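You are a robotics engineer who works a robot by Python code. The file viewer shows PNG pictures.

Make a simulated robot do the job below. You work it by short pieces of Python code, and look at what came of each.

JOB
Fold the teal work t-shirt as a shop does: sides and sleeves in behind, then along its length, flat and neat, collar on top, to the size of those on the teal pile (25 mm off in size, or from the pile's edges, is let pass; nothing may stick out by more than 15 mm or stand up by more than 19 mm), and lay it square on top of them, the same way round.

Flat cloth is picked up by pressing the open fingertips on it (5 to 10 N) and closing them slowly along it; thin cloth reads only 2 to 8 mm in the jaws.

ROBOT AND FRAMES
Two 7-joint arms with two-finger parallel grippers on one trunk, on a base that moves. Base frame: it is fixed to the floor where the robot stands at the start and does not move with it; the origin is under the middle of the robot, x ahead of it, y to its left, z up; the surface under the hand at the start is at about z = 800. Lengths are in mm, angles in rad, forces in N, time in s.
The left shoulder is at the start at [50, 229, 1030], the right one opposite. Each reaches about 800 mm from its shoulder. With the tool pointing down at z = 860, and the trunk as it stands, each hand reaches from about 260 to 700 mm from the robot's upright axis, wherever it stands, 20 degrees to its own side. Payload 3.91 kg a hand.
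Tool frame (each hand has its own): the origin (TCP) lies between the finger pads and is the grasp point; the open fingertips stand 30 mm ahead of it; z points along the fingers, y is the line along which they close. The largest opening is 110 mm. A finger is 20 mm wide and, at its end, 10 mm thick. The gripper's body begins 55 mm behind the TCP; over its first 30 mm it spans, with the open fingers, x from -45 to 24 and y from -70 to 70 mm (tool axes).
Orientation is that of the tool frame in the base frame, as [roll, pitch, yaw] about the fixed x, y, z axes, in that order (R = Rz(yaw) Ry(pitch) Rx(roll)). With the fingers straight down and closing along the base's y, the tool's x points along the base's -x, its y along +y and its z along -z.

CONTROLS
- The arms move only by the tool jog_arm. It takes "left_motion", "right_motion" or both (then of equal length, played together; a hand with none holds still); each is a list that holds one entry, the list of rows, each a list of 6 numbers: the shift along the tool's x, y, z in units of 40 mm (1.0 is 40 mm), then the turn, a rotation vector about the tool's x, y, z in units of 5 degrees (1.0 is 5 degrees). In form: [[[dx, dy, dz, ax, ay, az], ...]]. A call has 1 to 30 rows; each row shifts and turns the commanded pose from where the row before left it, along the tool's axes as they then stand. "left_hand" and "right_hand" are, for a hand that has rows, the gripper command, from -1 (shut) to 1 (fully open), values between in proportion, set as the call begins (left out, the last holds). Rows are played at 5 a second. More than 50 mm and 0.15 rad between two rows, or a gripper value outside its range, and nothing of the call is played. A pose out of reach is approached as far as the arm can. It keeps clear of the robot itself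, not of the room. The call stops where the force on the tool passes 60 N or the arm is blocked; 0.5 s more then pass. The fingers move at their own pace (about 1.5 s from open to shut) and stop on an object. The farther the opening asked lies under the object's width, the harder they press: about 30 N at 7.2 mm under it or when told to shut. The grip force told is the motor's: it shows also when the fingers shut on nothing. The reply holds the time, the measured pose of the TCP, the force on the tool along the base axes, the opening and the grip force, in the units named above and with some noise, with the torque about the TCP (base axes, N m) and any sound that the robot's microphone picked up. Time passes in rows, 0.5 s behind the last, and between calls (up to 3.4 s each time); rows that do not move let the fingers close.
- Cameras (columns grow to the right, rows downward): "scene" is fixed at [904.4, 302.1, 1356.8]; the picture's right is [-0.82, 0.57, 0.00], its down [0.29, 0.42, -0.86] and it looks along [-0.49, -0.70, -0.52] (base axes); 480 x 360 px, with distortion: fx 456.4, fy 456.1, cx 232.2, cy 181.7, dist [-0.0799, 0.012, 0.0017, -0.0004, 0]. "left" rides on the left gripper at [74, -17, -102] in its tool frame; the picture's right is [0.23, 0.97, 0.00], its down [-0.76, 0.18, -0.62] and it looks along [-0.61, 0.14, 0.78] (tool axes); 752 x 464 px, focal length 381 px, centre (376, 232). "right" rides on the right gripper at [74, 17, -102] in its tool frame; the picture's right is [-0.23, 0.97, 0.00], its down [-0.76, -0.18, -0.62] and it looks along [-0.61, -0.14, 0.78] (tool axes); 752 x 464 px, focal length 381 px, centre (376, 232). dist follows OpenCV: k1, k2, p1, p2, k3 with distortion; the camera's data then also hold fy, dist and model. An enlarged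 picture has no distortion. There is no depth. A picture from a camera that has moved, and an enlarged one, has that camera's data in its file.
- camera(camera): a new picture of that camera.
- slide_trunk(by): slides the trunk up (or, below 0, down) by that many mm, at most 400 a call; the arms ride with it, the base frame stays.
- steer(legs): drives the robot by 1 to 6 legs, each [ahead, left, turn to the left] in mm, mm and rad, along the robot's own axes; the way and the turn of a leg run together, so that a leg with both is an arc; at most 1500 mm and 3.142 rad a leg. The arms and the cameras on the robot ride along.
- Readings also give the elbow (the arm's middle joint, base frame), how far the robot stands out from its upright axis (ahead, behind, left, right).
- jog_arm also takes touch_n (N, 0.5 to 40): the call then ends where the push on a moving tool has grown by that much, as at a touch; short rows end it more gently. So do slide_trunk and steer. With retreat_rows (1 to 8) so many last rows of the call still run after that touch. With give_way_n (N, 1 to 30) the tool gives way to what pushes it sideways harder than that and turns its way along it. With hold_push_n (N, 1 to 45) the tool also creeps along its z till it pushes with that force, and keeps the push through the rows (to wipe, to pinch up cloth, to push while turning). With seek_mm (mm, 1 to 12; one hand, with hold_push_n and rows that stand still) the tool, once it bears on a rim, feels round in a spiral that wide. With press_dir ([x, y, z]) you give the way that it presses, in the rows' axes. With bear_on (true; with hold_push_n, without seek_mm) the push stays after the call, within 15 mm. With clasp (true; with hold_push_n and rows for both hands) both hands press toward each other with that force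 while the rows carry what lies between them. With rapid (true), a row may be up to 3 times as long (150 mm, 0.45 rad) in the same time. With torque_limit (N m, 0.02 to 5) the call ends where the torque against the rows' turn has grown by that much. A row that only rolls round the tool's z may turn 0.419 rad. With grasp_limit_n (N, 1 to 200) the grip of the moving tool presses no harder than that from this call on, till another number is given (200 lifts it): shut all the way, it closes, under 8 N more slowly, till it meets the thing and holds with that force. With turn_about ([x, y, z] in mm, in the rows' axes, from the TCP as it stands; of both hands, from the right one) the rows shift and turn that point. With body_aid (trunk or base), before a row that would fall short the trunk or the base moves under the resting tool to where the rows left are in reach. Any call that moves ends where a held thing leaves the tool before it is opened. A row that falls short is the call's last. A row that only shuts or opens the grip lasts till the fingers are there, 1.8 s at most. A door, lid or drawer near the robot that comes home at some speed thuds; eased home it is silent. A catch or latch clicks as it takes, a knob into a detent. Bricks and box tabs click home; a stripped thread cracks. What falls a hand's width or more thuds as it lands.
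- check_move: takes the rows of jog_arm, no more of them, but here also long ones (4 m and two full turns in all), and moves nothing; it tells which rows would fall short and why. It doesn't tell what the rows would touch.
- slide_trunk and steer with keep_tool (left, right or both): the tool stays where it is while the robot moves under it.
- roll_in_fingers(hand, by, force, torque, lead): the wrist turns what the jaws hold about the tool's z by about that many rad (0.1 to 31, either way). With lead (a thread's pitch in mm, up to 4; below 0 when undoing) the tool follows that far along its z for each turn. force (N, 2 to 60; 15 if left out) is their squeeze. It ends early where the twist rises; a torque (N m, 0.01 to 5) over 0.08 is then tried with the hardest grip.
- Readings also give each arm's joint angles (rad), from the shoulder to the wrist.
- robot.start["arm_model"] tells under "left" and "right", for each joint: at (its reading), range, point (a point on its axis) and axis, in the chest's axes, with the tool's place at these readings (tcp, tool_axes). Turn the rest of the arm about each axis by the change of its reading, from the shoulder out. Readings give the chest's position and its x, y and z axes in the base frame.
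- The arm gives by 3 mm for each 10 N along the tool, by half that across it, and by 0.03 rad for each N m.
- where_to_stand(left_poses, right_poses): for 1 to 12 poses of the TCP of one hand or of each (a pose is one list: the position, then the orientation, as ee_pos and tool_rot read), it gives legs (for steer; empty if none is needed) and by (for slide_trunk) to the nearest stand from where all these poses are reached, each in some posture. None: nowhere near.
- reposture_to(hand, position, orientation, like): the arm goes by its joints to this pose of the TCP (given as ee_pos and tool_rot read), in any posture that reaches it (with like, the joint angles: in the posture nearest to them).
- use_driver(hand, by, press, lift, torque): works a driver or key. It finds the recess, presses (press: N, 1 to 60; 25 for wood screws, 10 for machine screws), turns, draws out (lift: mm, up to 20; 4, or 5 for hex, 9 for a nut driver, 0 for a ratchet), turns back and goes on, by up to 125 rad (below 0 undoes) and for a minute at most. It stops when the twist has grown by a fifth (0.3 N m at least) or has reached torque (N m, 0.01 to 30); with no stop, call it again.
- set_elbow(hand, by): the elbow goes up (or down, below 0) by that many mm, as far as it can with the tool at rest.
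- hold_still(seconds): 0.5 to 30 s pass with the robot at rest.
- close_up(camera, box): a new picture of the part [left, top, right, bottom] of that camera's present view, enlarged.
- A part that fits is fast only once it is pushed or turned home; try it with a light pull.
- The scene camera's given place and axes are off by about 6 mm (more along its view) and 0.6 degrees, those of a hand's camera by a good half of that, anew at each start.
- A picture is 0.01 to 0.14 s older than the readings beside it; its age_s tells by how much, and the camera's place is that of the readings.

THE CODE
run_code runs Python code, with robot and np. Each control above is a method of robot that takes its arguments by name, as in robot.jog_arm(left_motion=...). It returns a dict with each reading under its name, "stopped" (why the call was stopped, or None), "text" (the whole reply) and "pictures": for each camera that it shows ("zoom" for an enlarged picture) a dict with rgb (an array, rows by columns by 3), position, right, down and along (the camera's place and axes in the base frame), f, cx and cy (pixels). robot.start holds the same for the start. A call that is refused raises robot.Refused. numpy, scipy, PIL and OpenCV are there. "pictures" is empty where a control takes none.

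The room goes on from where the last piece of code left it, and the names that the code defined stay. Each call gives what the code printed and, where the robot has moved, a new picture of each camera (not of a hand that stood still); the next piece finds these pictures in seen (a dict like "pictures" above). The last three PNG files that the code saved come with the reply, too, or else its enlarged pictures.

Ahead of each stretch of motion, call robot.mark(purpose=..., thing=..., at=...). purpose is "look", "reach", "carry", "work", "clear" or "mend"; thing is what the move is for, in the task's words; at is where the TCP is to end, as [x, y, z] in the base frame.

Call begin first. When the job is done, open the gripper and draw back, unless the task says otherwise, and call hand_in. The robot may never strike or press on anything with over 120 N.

Request:
begin()

```text
The code runs in /workdir/runs/start0.
time: 0.0
left_ee_pos: [463.2, 11.0, 1032.2]
left_tool_rot: [-3.14, 0.004, -3.14]
left_force: [0.0, 0.0, 0.0]
left_moment: [0.0, 0.0, 0.0]
left_grip_width: 110.0
left_gripper_force: 0.1
left_joint angles: [1.871, 0.194, -1.368, 1.332, -1.337, 1.883, -1.936]
left_elbow: [342.9, 269.3, 1124.9]
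right_ee_pos: [339.3, -342.9, 1057.3]
right_tool_rot: [3.136, -0.007, 3.14]
right_force: [0.0, 0.0, 0.0]
right_moment: [0.0, 0.0, 0.0]
right_grip_width: 110.0
right_gripper_force: 0.1
right_joint angles: [-0.093, 2.11, 0.506, 1.93, -0.916, 1.707, -2.569]
right_elbow: [83.0, -490.1, 1194.9]
trunk travel left (down, up): [-250.0, 253.0]
robot x, y, heading: [-2.7, 3.7, -0.0]
stands out: [510.0, 300.0, 330.0, 560.0]
chest position: [-0.0, 0.1, 1029.9]
chest axes: [[1.0, 0.0, 0.0], [0.0, 1.0, 0.0], [0.0, 0.0, 1.0]]
at 0 s; pictures: scene, right, left
```

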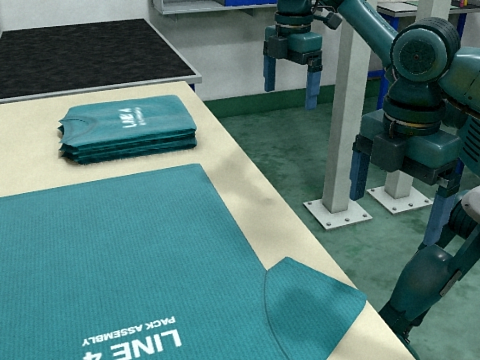

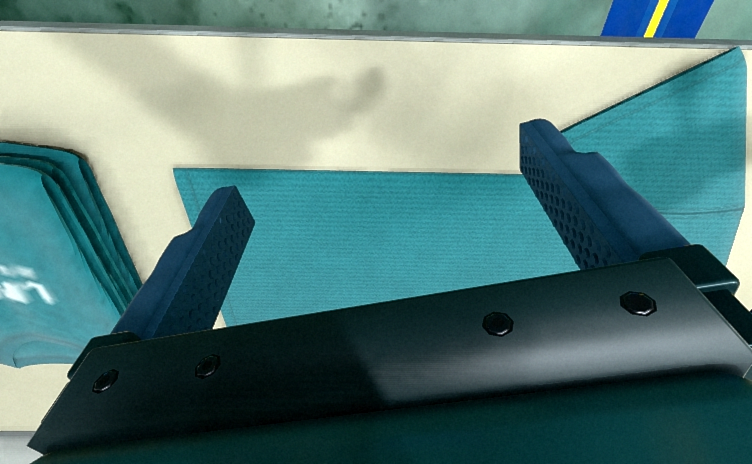

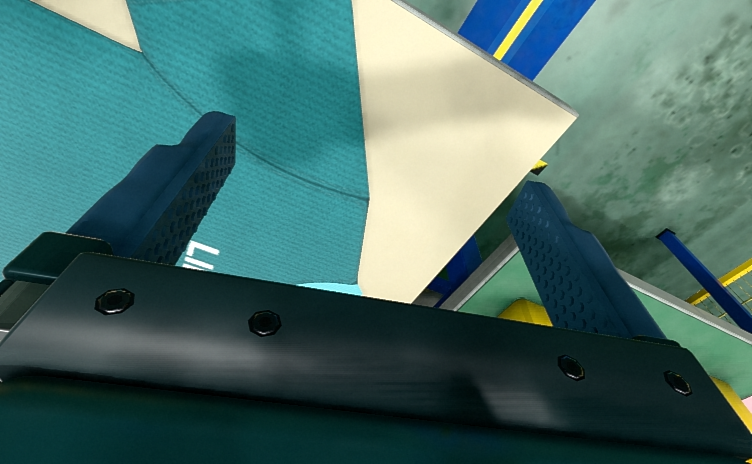

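```python
import cv2, os
from PIL import Image
print(robot.start.keys())
for k,p in robot.start['pictures'].items():
    print(k,{a:(b if a!='rgb' else b.shape) for a,b in p.items()})
print(robot.start['arm_model'])
def K(p):
    return np.array([[p['f'],0,p['cx']],[0,p.get('fy',p['f']),p['cy']],[0,0,1.]])
def Rm(p): return np.array([p['right'],p['down'],p['along']],float)
def ray(p,uv):
    uv=np.array(uv,float).reshape(-1,1,2)
    d=p.get('dist',None)
    n=cv2.undistortPoints(uv,K(p),np.array(d,float) if d is not None else None).reshape(-1,2)
    v=np.c_[n,np.ones(len(n))]@Rm(p)
    return v/np.linalg.norm(v,axis=1,keepdims=True)
def onz(p,uv,z=800):
    v=ray(p,uv);o=np.array(p['position'],float)
    return o+v*((z-o[2])/v[:,2:3])
def proj(p,P):
    P=np.array(P,float).reshape(-1,3)
    c=(P-np.array(p['position']))@Rm(p).T
    x=c[:,0]/c[:,2];y=c[:,1]/c[:,2]
    d=p.get('dist',None)
    if d is not None:
        k1,k2,p1,p2,k3=d;r2=x*x+y*y
        s=1+k1*r2+k2*r2**2+k3*r2**3
        x,y=x*s+2*p1*x*y+p2*(r2+2*x*x),y*s+p1*(r2+2*y*y)+2*p2*x*y
    uv=np.c_[p['f']*x+p['cx'],p.get('fy',p['f'])*y+p['cy']]
    uv[c[:,2]<=1]=-1e4
    return uv
def top(p,z=800,xr=(150,1150),yr=(-900,600),s=1.0,grid=100):
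    # picture up = +x, left = +y
    xs=np.arange(xr[1],xr[0],-1/s);ys=np.arange(yr[1],yr[0],-1/s)
    X,Y=np.meshgrid(xs,ys,indexing='ij')
    uv=proj(p,np.c_[X.ravel(),Y.ravel(),np.full(X.size,z)]).astype(np.float32)
    im=cv2.remap(np.ascontiguousarray(p['rgb']),uv[:,0].reshape(X.shape),uv[:,1].reshape(X.shape),cv2.INTER_CUBIC)
    if grid:
        ov=im.copy()
        for x in range(int(np.ceil(xr[0]/grid)*grid),int(xr[1]),grid):
            r=int((xr[1]-x)*s);cv2.line(ov,(0,r),(im.shape[1],r),(255,0,0),1);cv2.putText(im,str(x),(2,r-2),0,0.45,(255,255,0),1);cv2.putText(ov,str(x),(2,r-2),0,0.45,(255,255,0),1)
        for y in range(int(np.ceil(yr[0]/grid)*grid),int(yr[1]),grid):
            c=int((yr[1]-y)*s);cv2.line(ov,(c,0),(c,im.shape[0]),(255,0,0),1);cv2.putText(im,str(y),(c+2,12),0,0.45,(255,255,0),1);cv2.putText(ov,str(y),(c+2,12),0,0.45,(255,255,0),1)
        im=cv2.addWeighted(im,0.65,ov,0.35,0)
    return im
def save(im,n): Image.fromarray(im).save(n)
S0=robot.start['pictures']
for k in S0: save(top(S0[k],s=0.8),f'top_{k}.png')
```

```text
dict_keys(['stopped', 'text', 'time', 'left_ee_pos', 'left_tool_rot', 'left_force', 'left_moment', 'left_grip_width', 'left_gripper_force', 'left_joint angles', 'left_elbow', 'right_ee_pos', 'right_tool_rot', 'right_force', 'right_moment', 'right_grip_width', 'right_gripper_force', 'right_joint angles', 'right_elbow', 'trunk travel left (down, up)', 'robot x, y, heading', 'stands out', 'chest position', 'chest axes', 'pictures', 'arm_model'])
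scene {'position': array([ 904.4,  302.1, 1356.8]), 'right': array([-0.8228,  0.5683,  0.    ]), 'down': array([ 0.2931,  0.4244, -0.8567]), 'along': array([-0.4869, -0.7049, -0.5158]), 'f': 456.4, 'cx': 232.2, 'cy': 181.7, 'fy': 456.1, 'dist': array([-0.0799,  0.012 ,  0.0017, -0.0004,  0.    ]), 'model': 'radial', 'age_s': 0.07, 'rgb': (360, 480, 3)}
right {'position': array([ 265.8, -325.5, 1159.8]), 'right': array([0.2289, 0.9735, 0.0047]), 'down': array([ 0.7648, -0.1829,  0.6177]), 'along': array([ 0.6022, -0.1378, -0.7864]), 'f': 381.4, 'cx': 376.0, 'cy': 232.0, 'age_s': 0.034, 'rgb': (464, 752, 3)}
left {'position': array([ 389.4,   -6.1, 1134.3]), 'right': array([-0.229 ,  0.9734, -0.0016]), 'down': array([0.7582, 0.1794, 0.6268]), 'along': array([ 0.6104,  0.1423, -0.7792]), 'f': 381.4, 'cx': 376.0, 'cy': 232.0, 'age_s': 0.039, 'rgb': (464, 752, 3)}
{'left': {'at': [1.87152, 0.19356, -1.36921, 1.33134, -1.33675, 1.88269, -1.93505], 'range': [[-1.15192, 2.96706], [-0.40143, 2.56563], [-2.56563, 2.56563], [0.03491, 2.51327], [-2.86234, 2.86234], [-2.00713, 2.00713], [-3.00197, 3.00197]], 'point': [[50.0, 164.6, 0.0], [50.0, 229.0, 0.0], [137.2, 246.9, 27.0], [343.0, 269.4, 95.1], [393.2, 192.4, 129.2], [462.5, 11.2, 192.2], [462.7, 11.1, 137.2]], 'axis': [[0.0, -1.0, 0.0], [-0.2962, 0.0, 0.9551], [-0.9373, -0.1923, -0.2907], [0.327, -0.1965, -0.9244], [-0.3395, 0.8884, -0.309], [0.9337, 0.358, 0.0033], [-0.0039, 0.001, 1.0]], 'slides': [False, False, False, False, False, False, False], 'tcp': [463.2, 11.0, 2.2], 'tool_axes': [[-1.0, -0.0019, -0.0039], [-0.0019, 1.0, -0.001], [0.0039, -0.001, -1.0]]}, 'right': {'at': [-0.0925, 2.1101, 0.50684, 1.92946, -0.91682, 1.70693, -2.56912], 'range': [[-1.15192, 2.96706], [-0.40143, 2.56563], [-2.56563, 2.56563], [0.03491,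 2.51327], [-2.86234, 2.86234], [-2.00713, 2.00713], [-3.00197, 3.00197]], 'point': [[50.0, -164.6, 0.0], [50.0, -229.0, 0.0], [54.4, -308.8, 47.6], [82.9, -490.0, 165.2], [170.3, -453.0, 189.9], [340.5, -343.9, 217.1], [340.1, -343.6, 162.1]], 'axis': [[0.0, -1.0, 0.0], [-0.9957, 0.0, 0.0923], [0.0474, -0.858, 0.5114], [-0.4141, 0.449, 0.7917], [0.8345, 0.5347, 0.1333], [-0.5404, 0.8414, 0.0085], [-0.0066, 0.0058, -1.0]], 'slides': [False, False, False, False, False, False, False], 'tcp': [339.2, -342.8, 27.1], 'tool_axes': [[-1.0, 0.0015, 0.0066], [0.0015, 1.0, 0.0058], [-0.0066, 0.0058, -1.0]]}}
at 0 s; pictures: top_scene.png, top_right.png, top_left.png
```

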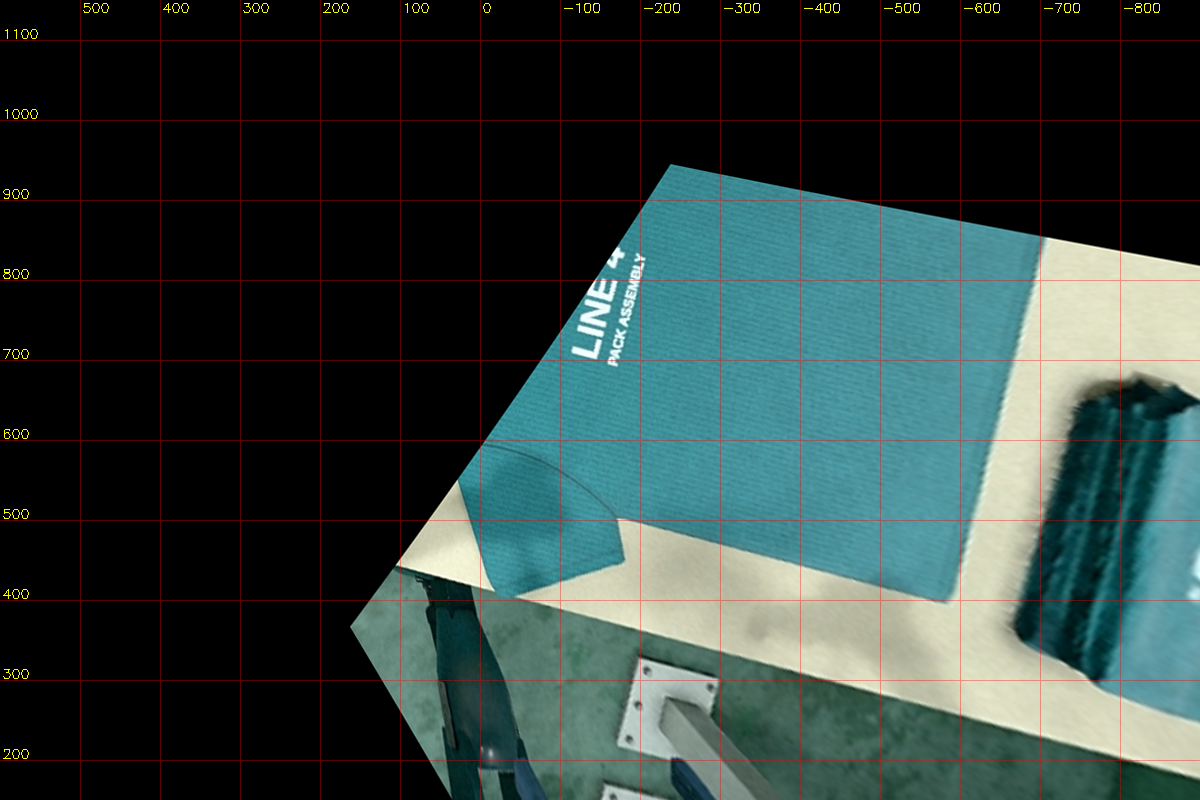

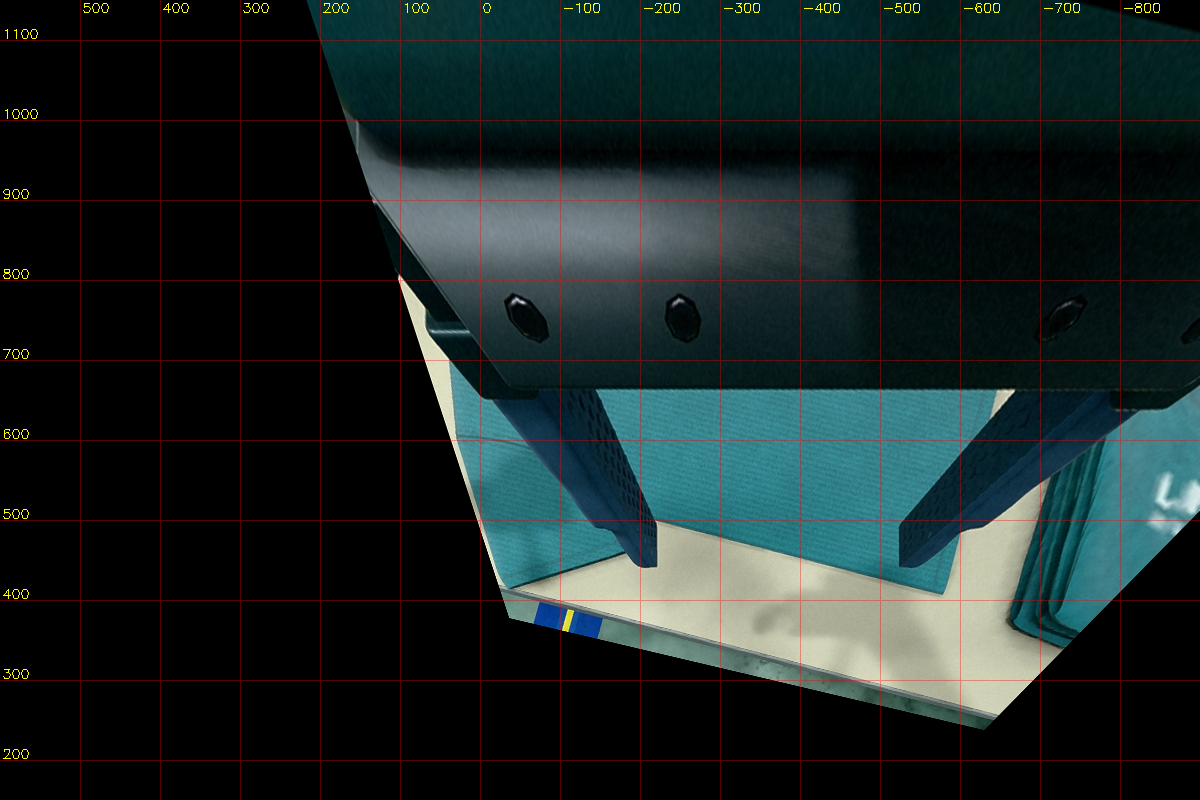

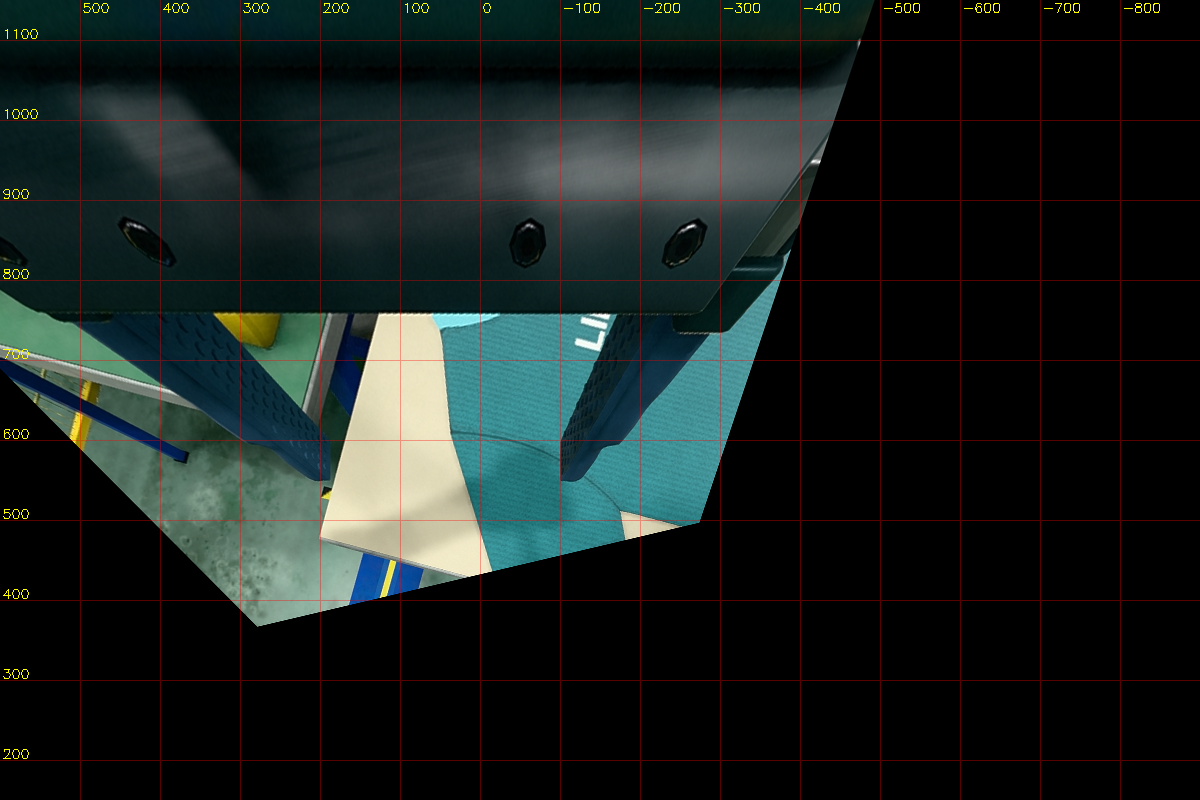

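```python
z1=robot.close_up(camera='scene',box=[45,80,215,180])['pictures']['zoom']
save(z1['rgb'],'z1.png');print({a:(b if a!='rgb' else b.shape) for a,b in z1.items()})
z2=robot.close_up(camera='right',box=[0,120,200,400])['pictures']['zoom']
save(z2['rgb'],'z2.png')
z3=robot.close_up(camera='left',box=[150,180,450,330])['pictures']['zoom']
save(z3['rgb'],'z3.png')
```

```text
{'position': array([ 904.4,  302.1, 1356.8]), 'right': array([-0.8228,  0.5683,  0.    ]), 'down': array([ 0.2931,  0.4244, -0.8567]), 'along': array([-0.4869, -0.7049, -0.5158]), 'f': 1263.7, 'cx': 527.5, 'cy': 325.2, 'age_s': 0.07, 'rgb': (358, 480, 3)}
at 0 s; pictures: z1.png, z2.png, z3.png
```

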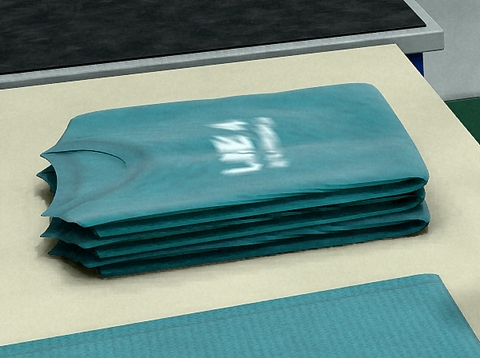

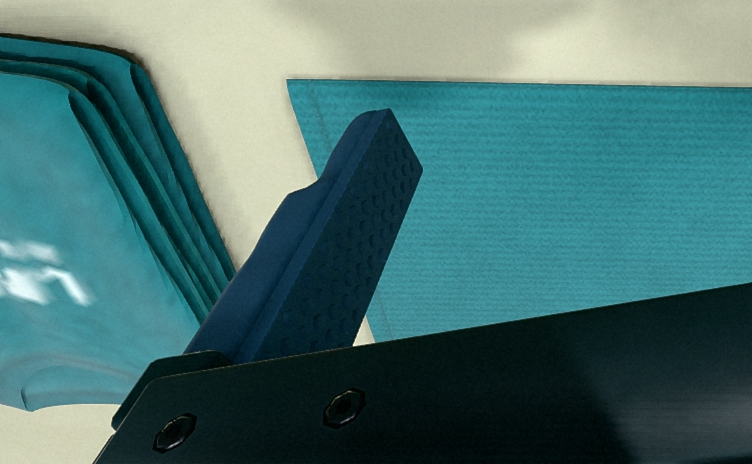

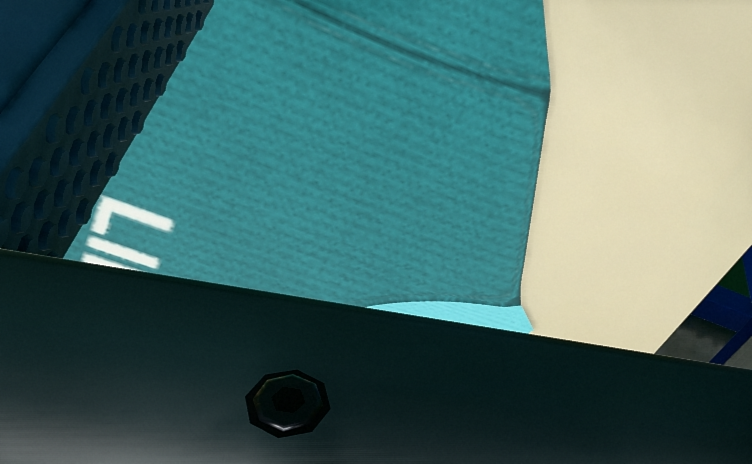

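```python
def zoom(cam,box,name=None,up=1):
    z=robot.close_up(camera=cam,box=box)['pictures']['zoom']
    if name:
        im=z['rgb']
        if up!=1: im=cv2.resize(im,None,fx=up,fy=up,interpolation=cv2.INTER_CUBIC)
        save(im,name)
    return z
za=zoom('scene',[50,105,130,165],'z1.png',2)
zb=zoom('scene',[130,90,210,150],'z2.png',2)
zc=zoom('scene',[250,245,380,345],'z3.png',2)
```

```text
at 0 s; pictures: z1.png, z2.png, z3.png
```

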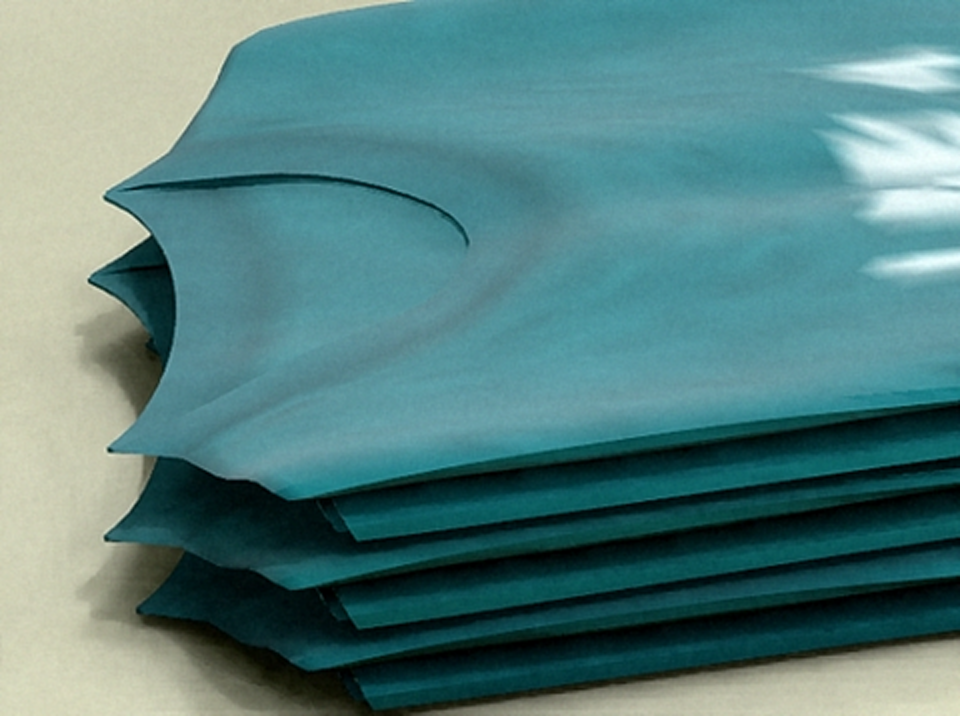

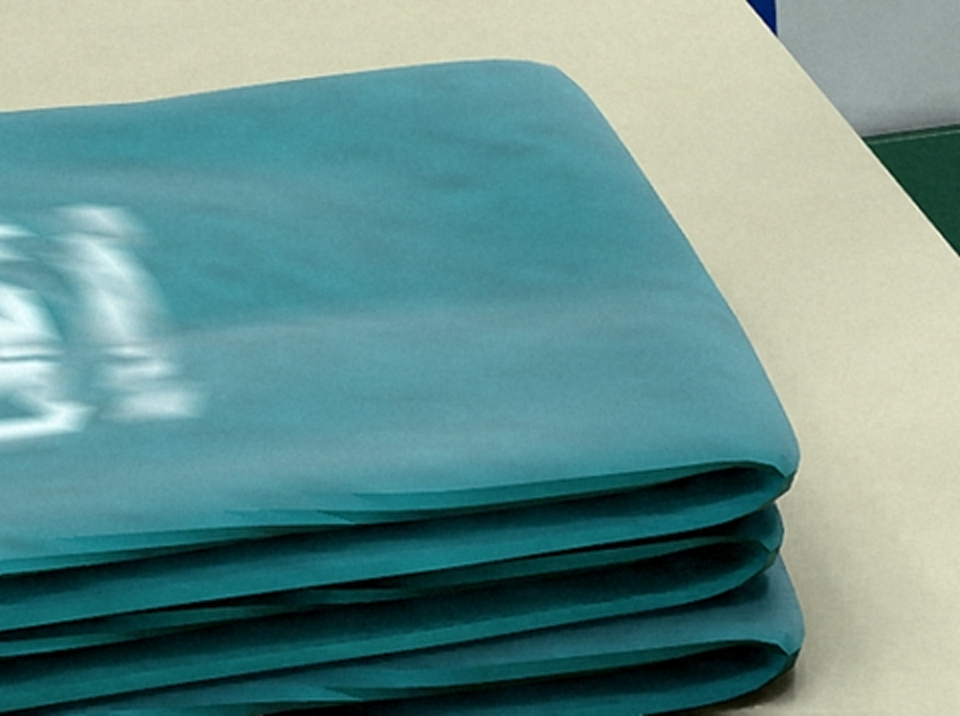

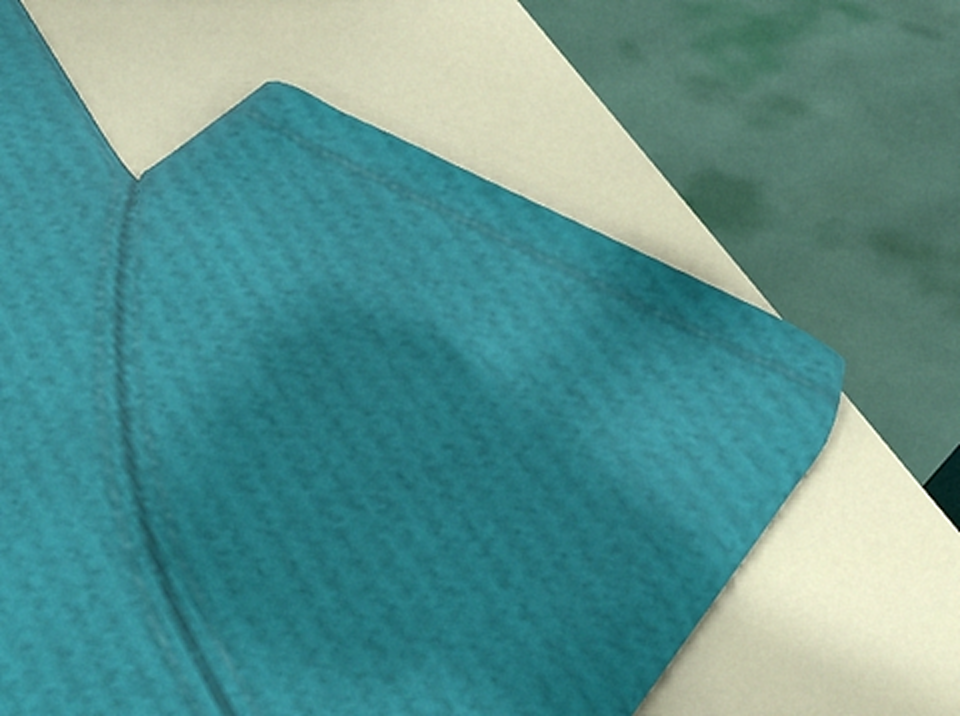

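```python
def tri(obs):
    A=np.zeros((3,3));b=np.zeros(3)
    rs=[]
    for p,uv in obs:
        v=ray(p,uv)[0];o=np.array(p['position'],float);M=np.eye(3)-np.outer(v,v);A+=M;b+=M@o;rs.append((o,M))
    x=np.linalg.solve(A,b)
    return x,[round(float(np.linalg.norm(M@(x-o))),1) for o,M in rs]
np.set_printoptions(precision=1,suppress=True,linewidth=160)
print('hem corner',tri([(z1,(437,275)),(z2,(287,79))]))
print('pile top corner',tri([(zb,(795/2,465/2)),(z2,(68,92))]))
print('pile bottom corner',tri([(zb,(800/2,650/2)),(z2,(133,66))]))
print('pile neck pt far',tri([(za,(105/2,196/2)),(z2,(29,411))]))
print('armpit',tri([(zc,(138/2,180/2)),(S0['left'],(142,51))]))
th=np.radians(-14.25)
def T(P,th=None):
    th=TH if th is None else th
    P=np.array(P,float);c,s=np.cos(th),np.sin(th)
    Q=P.copy();Q[...,0]=c*P[...,0]+s*P[...,1];Q[...,1]=-s*P[...,0]+c*P[...,1];return Q
TH=th
for z in (850,860,870):
    print(z)
    print(T(onz(za,np.array([[105,196],[108,450],[288,498],[232,48]])/2,z)))
    print(T(onz(zb,np.array([[795,465],[555,66]])/2,z)))
print(T(onz(za,np.array([[370,710]])/2,802)),T(onz(zb,np.array([[795,670]])/2,806)))
print('edge scene',T(onz(S0['scene'],[[190,85],[300,220],[414,359]],800)))
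print('edge right',T(onz(S0['right'],[[0,31],[376,39],[751,49]],800)))
print('edge left',T(onz(S0['left'],[[392,1],[575,116],[414,300]],800)))
print('shirt side scene',T(onz(S0['scene'],[[200,164],[265,270]],802)))
print('shirt side right',T(onz(S0['right'],[[174,168],[518,174]],802)))
print('hem scene',T(onz(S0['scene'],[[200,164],[0,197]],802)))
```

```text
hem corner (array([ 403.1, -569.8,  807.7]), [1.8, 1.8])
pile top corner (array([ 362. , -648.9,  862.8]), [1.3, 1.3])
pile bottom corner (array([ 368.3, -640.9,  823.2]), [2.4, 2.4])
pile neck pt far (array([ 636.3, -953.8,  841.6]), [2.2, 2.2])
armpit (array([ 507.2, -167.3,  806.5]), [3.1, 3.1])
850
[[ 851.3 -752.6  850. ]
 [ 856.  -608.4  850. ]
 [ 821.1 -570.9  850. ]
 [ 817.6 -839.6  850. ]]
[[ 503.  -564.5  850. ]
 [ 490.1 -833.   850. ]]
860
[[ 850.3 -727.5  860. ]
 [ 854.9 -586.2  860. ]
 [ 820.8 -549.4  860. ]
 [ 817.3 -812.9  860. ]]
[[ 508.9 -543.2  860. ]
 [ 496.2 -806.4  860. ]]
870
[[ 849.4 -702.5  870. ]
 [ 853.9 -564.   870. ]
 [ 820.4 -528.   870. ]
 [ 817.  -786.2  870. ]]
[[ 514.8 -521.8  870. ]
 [ 502.4 -779.8  870. ]]
[[ 813.1 -561.5  802. ]] [[ 509.1 -550.2  806. ]]
edge scene [[  385.1 -1052.9   800. ]
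 [  401.7  -157.6   800. ]
 [  405.9   210.7   800. ]]
edge right [[ 408.9 -564.8  800. ]
 [ 409.7 -247.1  800. ]
 [ 412.1   81.2  800. ]]
edge left [[413.2 120.8 800. ]
 [415.3 310.8 800. ]
 [696.3 310.7 800. ]]
shirt side scene [[ 527.2 -457.8  802. ]
 [ 532.9  -41.1  802. ]]
shirt side right [[ 536.2 -457.2  802. ]
 [ 537.9  -93.2  802. ]]
hem scene [[ 527.2 -457.8  802. ]
 [1000.1 -470.   802. ]]
at 0 s; pictures: none, as the robot has not moved
```

```python
for P in [(0,0,0),(0,0,300),(0,0,600),(0,0,800),(0,0,1030),(150,0,600),(300,0,200),(300,0,0),(200,0,500),(100,0,800)]:
    print(P,proj(S0['scene'],P))
zoom('scene',[320,170,480,360],'z1.png',2)
zoom('left',[380,0,752,330],'z2.png',1)
zoom('right',[450,0,752,200],'z3.png',1)
```

```text
(0, 0, 0) [[418.3 432.1]]
(0, 0, 300) [[443.7 371.1]]
(0, 0, 600) [[475.7 290.5]]
(0, 0, 800) [[502.  221.4]]
(0, 0, 1030) [[537.8 121.6]]
(150, 0, 600) [[438.5 319.2]]
(300, 0, 200) [[362.3 456. ]]
(300, 0, 0) [[350.3 493.1]]
(200, 0, 500) [[414.3 360.1]]
(100, 0, 800) [[476.9 238.4]]
at 0 s; pictures: z1.png, z2.png, z3.png
```

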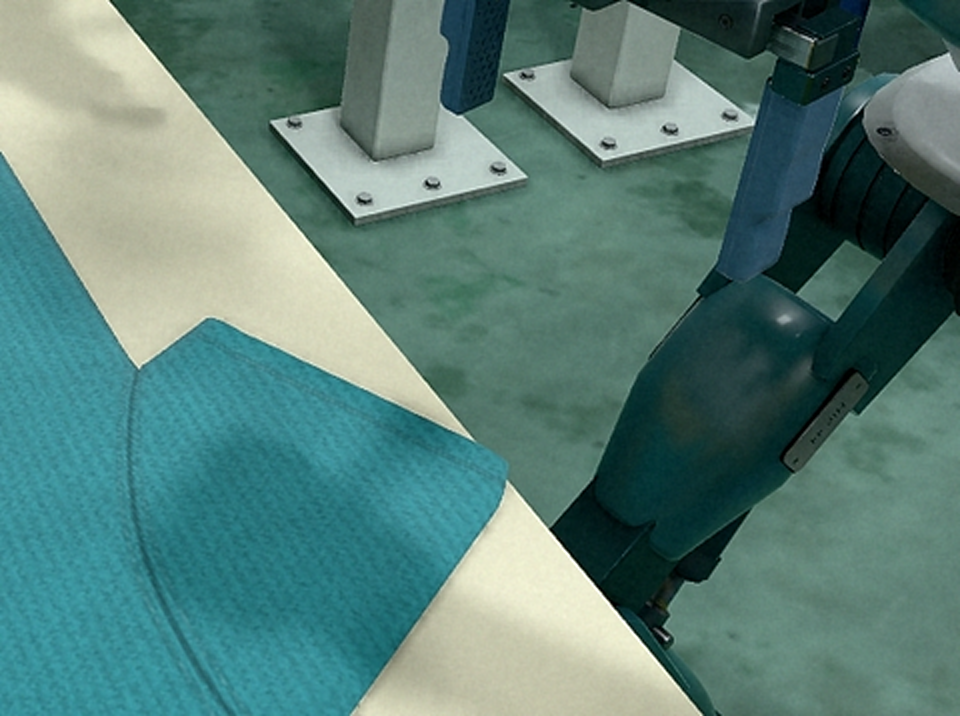

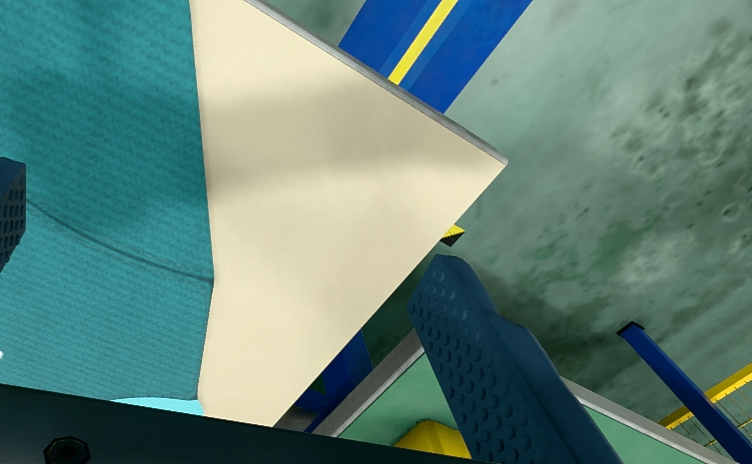

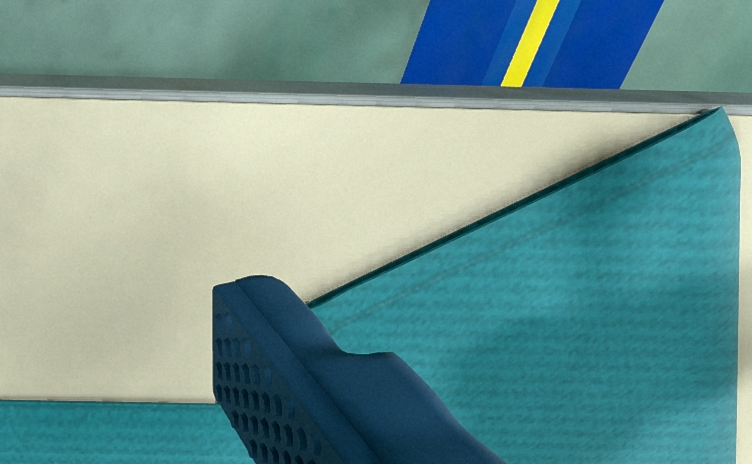

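```python
from scipy.spatial.transform import Rotation as Ro, Slerp
from scipy.optimize import least_squares
TH=np.radians(-14.6)
def Rz(a): return Ro.from_euler('z',a).as_matrix()
def B(P): return T(P,-TH)      # table frame -> base frame
AM=robot.start['arm_model']
def fk(h,q):
    m=AM[h];R=np.eye(3);t=np.zeros(3);el=None
    for i in range(7):
        a=np.array(m['axis'][i]);a=a/np.linalg.norm(a);p=np.array(m['point'][i])
        if i==3: el=R@p+t
        Ri=Ro.from_rotvec(a*(q[i]-m['at'][i])).as_matrix()
        t=R@(p-Ri@p)+t;R=R@Ri
    return R@np.array(m['tcp'])+t,R@np.array(m['tool_axes']).T,el
def ik(h,p,R,q0,w=0.3):
    lo,hi=np.array(AM[h]['range']).T
    q0=np.clip(q0,lo+.031,hi-.031)
    def f(q):
        a,b,_=fk(h,q)
        return np.r_[(a-p),200*Ro.from_matrix(b@R.T).as_rotvec(),w*(q-q0)]
    r=least_squares(f,q0,bounds=(lo+.03,hi-.03))
    return r.x,np.linalg.norm(r.fun[:6])
def toolR(yaw,tilt=0,tdir=0):
    # tool x at heading yaw (deg, table frame), fingers down, then leaned by tilt (deg) so they point toward heading tdir
    y=np.radians(yaw);R=np.array([[np.cos(y),np.sin(y),0],[np.sin(y),-np.cos(y),0],[0,0,-1]])
    d=np.radians(tdir);ax=np.array([np.sin(d),-np.cos(d),0])
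    return Ro.from_rotvec(ax*np.radians(tilt)).as_matrix()@R
print(toolR(90,30))
for k in ('right','left'):
    print(k,[proj(S0[k],B([450,270,z]))[0] for z in (0,200,400,600)])
np.set_printoptions(precision=2)
path=[(658,830,0),(720,1000,5),(790,1120,15),(600,970,25),(440,840,35),(705,830,0),(640,1020,0),(430,1100,0),(570,970,-10),(705,840,-25)]
for bx in (130,170):
  for ch in (1030,1130):
    print('base',bx,'chest',ch)
    q=np.array([1.2,.6,-1.0,1.3,-1.0,1.6,2.0])
    for X,z,t in path:
        q,e=ik('left',np.array([X-bx,328,z-ch]),toolR(90,t),q)
        print('  ',X,z,t,q,round(e,1),fk('left',q)[2]+[0,0,ch])
```

```text
[[ 0.   0.9  0.5]
 [ 1.  -0.   0. ]
 [ 0.   0.5 -0.9]]
right [array([572.4,  -7.3]), array([609.9,   4.1]), array([664.9,  20.8]), array([753.3,  47.6])]
left [array([425.1,  -1.4]), array([434.3,  12.6]), array([447.8,  33.1]), array([469.5,  66.2])]
base 130 chest 1030
   658 830 0 [ 1.35  0.88 -1.26  1.42 -1.73  1.68  2.08] 0.0 [257.81 456.41 989.72]
   720 1000 5 [ 1.71  0.64 -1.24  0.99 -1.74  1.9   1.89] 0.0 [ 305.85  400.04 1072.59]
   790 1120 15 [ 2.    0.22 -1.18  0.13 -1.98  1.74  1.47] 14.9 [ 325.43  277.68 1165.25]
   600 970 25 [ 1.87  0.3  -2.1   0.06 -0.99  1.98  1.33] 176.1 [ 341.49  302.92 1108.06]
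   440 840 35 [-0.05  2.31 -0.5   2.48 -2.26  0.31  2.97] 40.2 [  77.84  463.75 1231.6 ]
   705 830 0 [-1.12  2.54  0.66  1.2  -0.95  1.14  1.86] 7.1 [ 292.75  395.45 1129.46]
   640 1020 0 [-0.69  2.47  0.68  1.34 -0.89  1.52  1.91] 0.0 [ 221.61  413.09 1212.17]
   430 1100 0 [-0.06  2.06  0.7   1.96 -0.85  1.89  2.27] 0.0 [  74.91  497.26 1184.72]
   570 970 -10 [-0.68  2.32  0.68  1.61 -0.93  1.58  2.04] 0.0 [ 199.58  448.32 1191.4 ]
   705 840 -25 [-1.12  2.54  0.68  1.13 -0.85  1.43  1.8 ] 62.6 [ 292.8   395.2  1129.76]
base 130 chest 1130
   658 830 0 [ 1.19  0.85 -1.33  1.36 -1.8   1.47  2.06] 0.0 [ 255.13  449.63 1054.04]
   720 1000 5 [ 1.52  0.72 -1.26  1.13 -1.76  1.72  1.95] 0.0 [ 294.88  420.1  1123.46]
   790 1120 15 [ 1.79  0.45 -1.28  0.59 -1.82  1.69  1.69] 0.0 [ 330.06  345.46 1197.31]
   600 970 25 [ 1.45  1.27 -1.39  2.04 -1.88  1.33  2.36] 0.0 [ 159.13  519.73 1120.37]
   440 840 35 [ 0.4   1.68 -1.14  2.48 -2.83  0.81  2.97] 9.2 [  51.56  539.18 1147.67]
   705 830 0 [ 1.09  0.64 -1.01  1.07 -2.03  1.6   1.88] 0.0 [ 283.5   401.78 1019.77]
   640 1020 0 [ 1.36  0.86 -0.98  1.48 -1.76  1.98  2.11] 0.0 [ 262.06  453.35 1095.02]
   430 1100 0 [ 2.    1.39 -1.42  2.2  -1.15  1.98  2.47] 0.0 [ 116.94  530.48 1163.96]
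   570 970 -10 [ 1.68  1.06 -1.63  1.69 -1.41  1.74  2.21] 0.0 [ 219.23  488.97 1147.37]
   705 840 -25 [ 1.39  0.22 -1.72  0.13 -1.45  1.77  1.47] 9.7 [ 351.25  278.23 1072.13]
base 170 chest 1030
   658 830 0 [ 1.28  0.99 -1.21  1.62 -1.72  1.7   2.16] 0.0 [229.94 478.11 984.28]
   720 1000 5 [ 1.65  0.77 -1.16  1.25 -1.71  1.96  2.02] 0.0 [ 284.04  431.53 1057.04]
   790 1120 15 [ 1.96  0.43 -1.23  0.57 -1.85  1.88  1.69] 0.0 [ 315.06  342.15 1146.04]
   600 970 25 [ 1.69  1.32 -1.31  2.11 -1.66  1.57  2.35] 0.0 [ 143.41  524.83 1046.8 ]
   440 840 35 [ 0.    2.42 -0.72  2.48 -2.36  0.05  2.97] 63.2 [  64.86  443.06 1254.68]
   705 830 0 [-0.99  2.53  0.49  1.39 -0.88  1.05  1.89] 0.0 [ 277.15  398.   1157.93]
   640 1020 0 [-0.5   2.46  0.49  1.53 -0.81  1.44  1.92] 0.0 [ 184.3   417.77 1237.01]
   430 1100 0 [ 0.32  2.2   0.31  2.06 -0.71  1.78  2.15] 0.0 [  10.29  476.8  1213.14]
   570 970 -10 [-0.43  2.38  0.38  1.78 -0.8   1.44  1.99] 0.0 [ 162.77  436.99 1231.36]
   705 840 -25 [-1.12  2.54  0.66  1.17 -0.84  1.49  1.81] 35.6 [ 292.76  395.39 1129.53]
base 170 chest 1130
   658 830 0 [ 1.12  0.96 -1.28  1.56 -1.82  1.48  2.14] 0.0 [ 226.24  472.55 1051.59]
   720 1000 5 [ 1.45  0.85 -1.19  1.37 -1.75  1.76  2.06] 0.0 [ 269.06  448.58 1112.  ]
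   790 1120 15 [ 1.72  0.63 -1.19  0.97 -1.83  1.77  1.87] 0.0 [ 307.54  396.7  1175.55]
   600 970 25 [ 1.4   1.38 -1.34  2.19 -1.88  1.34  2.4 ] 0.0 [ 127.69  529.69 1121.44]
   440 840 35 [ 1.3   1.81 -2.1   2.48 -2.83  0.67  2.79] 30.8 [  -8.65  534.05 1135.62]
   705 830 0 [ 1.41  0.84 -1.66  1.32 -1.62  1.33  2.06] 0.0 [ 268.23  446.79 1091.63]
   640 1020 0 [ 1.73  1.05 -1.53  1.67 -1.47  1.74  2.21] 0.0 [ 220.36  487.3  1157.96]
   430 1100 0 [ 2.41  1.48 -1.76  2.31 -1.05  1.98  2.5 ] 0.0 [  84.39  536.07 1162.47]
   570 970 -10 [ 1.97  1.14 -1.98  1.86 -1.31  1.62  2.26] 0.0 [ 189.06  502.29 1180.02]
   705 840 -25 [ 1.49  0.5  -1.94  0.71 -1.22  1.68  1.74] 0.0 [ 329.83  360.79 1100.8 ]
at 0 s; pictures: none, as the robot has not moved
```

```python
ST=dict(robot.start)
def upd(r):
    global ST
    ST=r;return r
def rpy(a): return Ro.from_euler('xyz',a).as_matrix()
def pose(h):   # measured pose in the table frame
    return T(np.array(ST[h+'_ee_pos'],float)),Rz(-TH)@rpy(ST[h+'_tool_rot'])
def show(r=None):
    r=r or ST
    print('t',r['time'],'stopped',r['stopped'],'base',T(np.array(r['robot x, y, heading'][:2])),round(np.degrees(r['robot x, y, heading'][2]-TH),1),'chest z',r['chest position'][2],'out',r['stands out'])
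    for h in ('left','right'):
        p,R=pose(h)
        print(h,p,'x',R[:,0],'z',R[:,2],'F',T(np.array(r[h+'_force'])),'M',T(np.array(r[h+'_moment'])),'w',r[h+'_grip_width'],'gf',r[h+'_gripper_force'],'q',np.array(r[h+'_joint angles']))
def leg_to(X,Y,hd=0):
    x,y,a=ST['robot x, y, heading'];d=B([X,Y])-[x,y];t=TH+np.radians(hd)-a
    d=Rz(-a)[:2,:2]@d
    if abs(t)>1e-4:
        V=np.array([[np.sin(t),-(1-np.cos(t))],[1-np.cos(t),np.sin(t)]])/t;d=np.linalg.solve(V,d)
    return [float(d[0]),float(d[1]),float(t)]
robot.mark(purpose='reach',thing='teal work t-shirt, near fold line',at=[float(v) for v in B([658,205,830])])
upd(robot.slide_trunk(by=110))
r=upd(robot.steer(legs=[leg_to(125,-120)]));print(r['text']);show()
```

```text
time: 4.1
left_ee_pos: [544.5, -259.1, 1142.1]
left_tool_rot: [3.141, 0.003, 2.888]
left_force: [-0.2, 0.3, -0.2]
left_moment: [-0.04, -0.03, 0.0]
left_grip_width: 110.0
left_gripper_force: 0.2
left_joint angles: [1.873, 0.194, -1.37, 1.332, -1.335, 1.881, -1.936]
left_elbow: [493.2, 21.9, 1235.0]
right_ee_pos: [335.1, -570.2, 1167.0]
right_tool_rot: [3.136, -0.007, 2.885]
right_force: [0.3, 0.0, 0.0]
right_moment: [0.0, 0.03, 0.0]
right_grip_width: 110.0
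right_gripper_force: 0.1
right_joint angles: [-0.091, 2.11, 0.506, 1.929, -0.916, 1.709, -2.569]
right_elbow: [50.0, -648.0, 1305.0]
trunk travel left (down, up): [-360.0, 143.0]
robot x, y, heading: [92.1, -154.2, -0.256]
stands out: [510.0, 300.0, 330.0, 560.0]
chest position: [93.4, -152.8, 1139.4]
chest axes: [[0.9678, -0.2518, -0.0001], [0.2518, 0.9678, 0.0002], [0.0001, -0.0003, 1.0]]
t 4.1 stopped None base [ 128.   -126.01] -0.1 chest z 1139.4 out [510.0, 300.0, 330.0, 560.0]
left [ 592.23 -113.48 1142.1 ] x [-1. -0. -0.] z [ 0.  0. -1.] F [-0.27  0.24 -0.2 ] M [-0.03 -0.04  0.  ] w 110.0 gf 0.2 q [ 1.87  0.19 -1.37  1.33 -1.33  1.88 -1.94]
right [ 468.01 -467.32 1167.  ] x [-1.    0.    0.01] z [-0.01  0.01 -1.  ] F [0.29 0.08 0.  ] M [-0.01  0.03  0.  ] w 110.0 gf 0.1 q [-0.09  2.11  0.51  1.93 -0.92  1.71 -2.57]
at 4 s; pictures: scene, right, left
```

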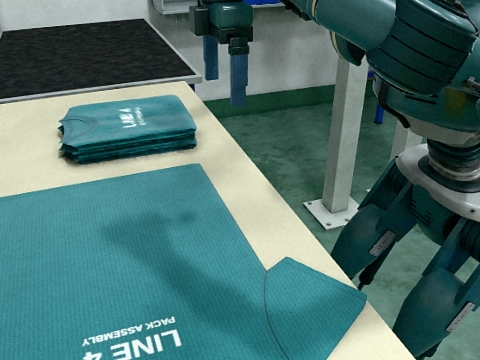

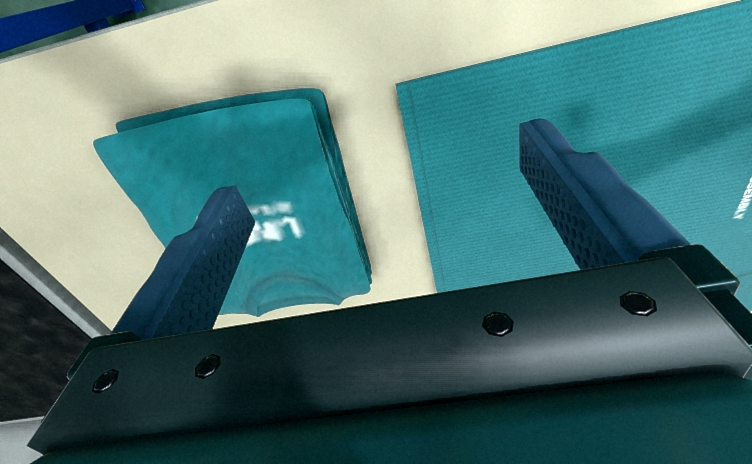

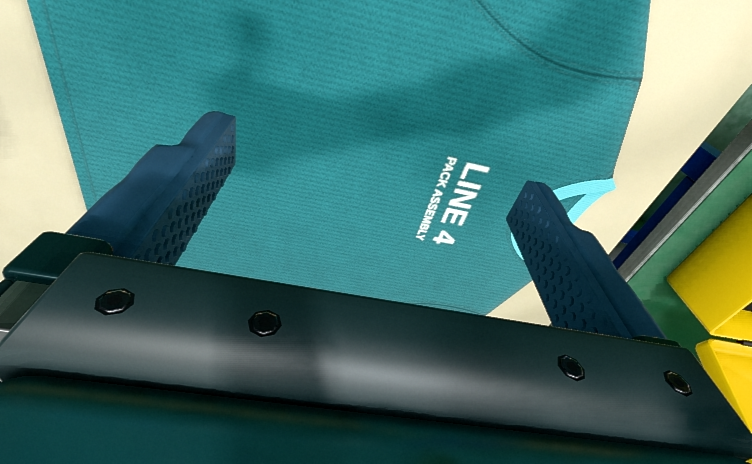

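```python
def topT(p,z=802,xr=(380,1230),yr=(-900,330),s=1.0,grid=100):
    xs=xr[1]-np.arange(int((xr[1]-xr[0])*s))/s;ys=yr[1]-np.arange(int((yr[1]-yr[0])*s))/s
    X,Y=np.meshgrid(xs,ys,indexing='ij')
    uv=proj(p,B(np.c_[X.ravel(),Y.ravel(),np.full(X.size,z)])).astype(np.float32)
    im=cv2.remap(np.ascontiguousarray(p['rgb']),uv[:,0].reshape(X.shape),uv[:,1].reshape(X.shape),cv2.INTER_CUBIC)
    if grid:
        ov=im.copy()
        for x in range(int(np.ceil(xr[0]/grid)*grid),int(xr[1]),grid):
            r=int(round((xr[1]-x)*s));cv2.line(ov,(0,r),(im.shape[1],r),(255,0,0),1)
        for y in range(int(np.ceil(yr[0]/grid)*grid),int(yr[1]),grid):
            c=int(round((yr[1]-y)*s));cv2.line(ov,(c,0),(c,im.shape[0]),(255,0,0),1)
        im=cv2.addWeighted(im,0.7,ov,0.3,0)
        for x in range(int(np.ceil(xr[0]/grid)*grid),int(xr[1]),grid): cv2.putText(im,str(x),(2,int((xr[1]-x)*s)-2),0,0.45,(255,60,0),1)
        for y in range(int(np.ceil(yr[0]/grid)*grid),int(yr[1]),grid): cv2.putText(im,str(y),(int((yr[1]-y)*s)+2,12),0,0.45,(255,60,0),1)
    return im
S1=dict(seen)
save(topT(S1['left']),'a.png')
save(topT(S1['right'],z=862,xr=(440,900),yr=(-900,-440),s=2,grid=50),'b.png')
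zl=zoom('left',[400,130,660,330],'c.png',1.5)
```

```text
at 4 s; pictures: a.png, b.png, c.png
```

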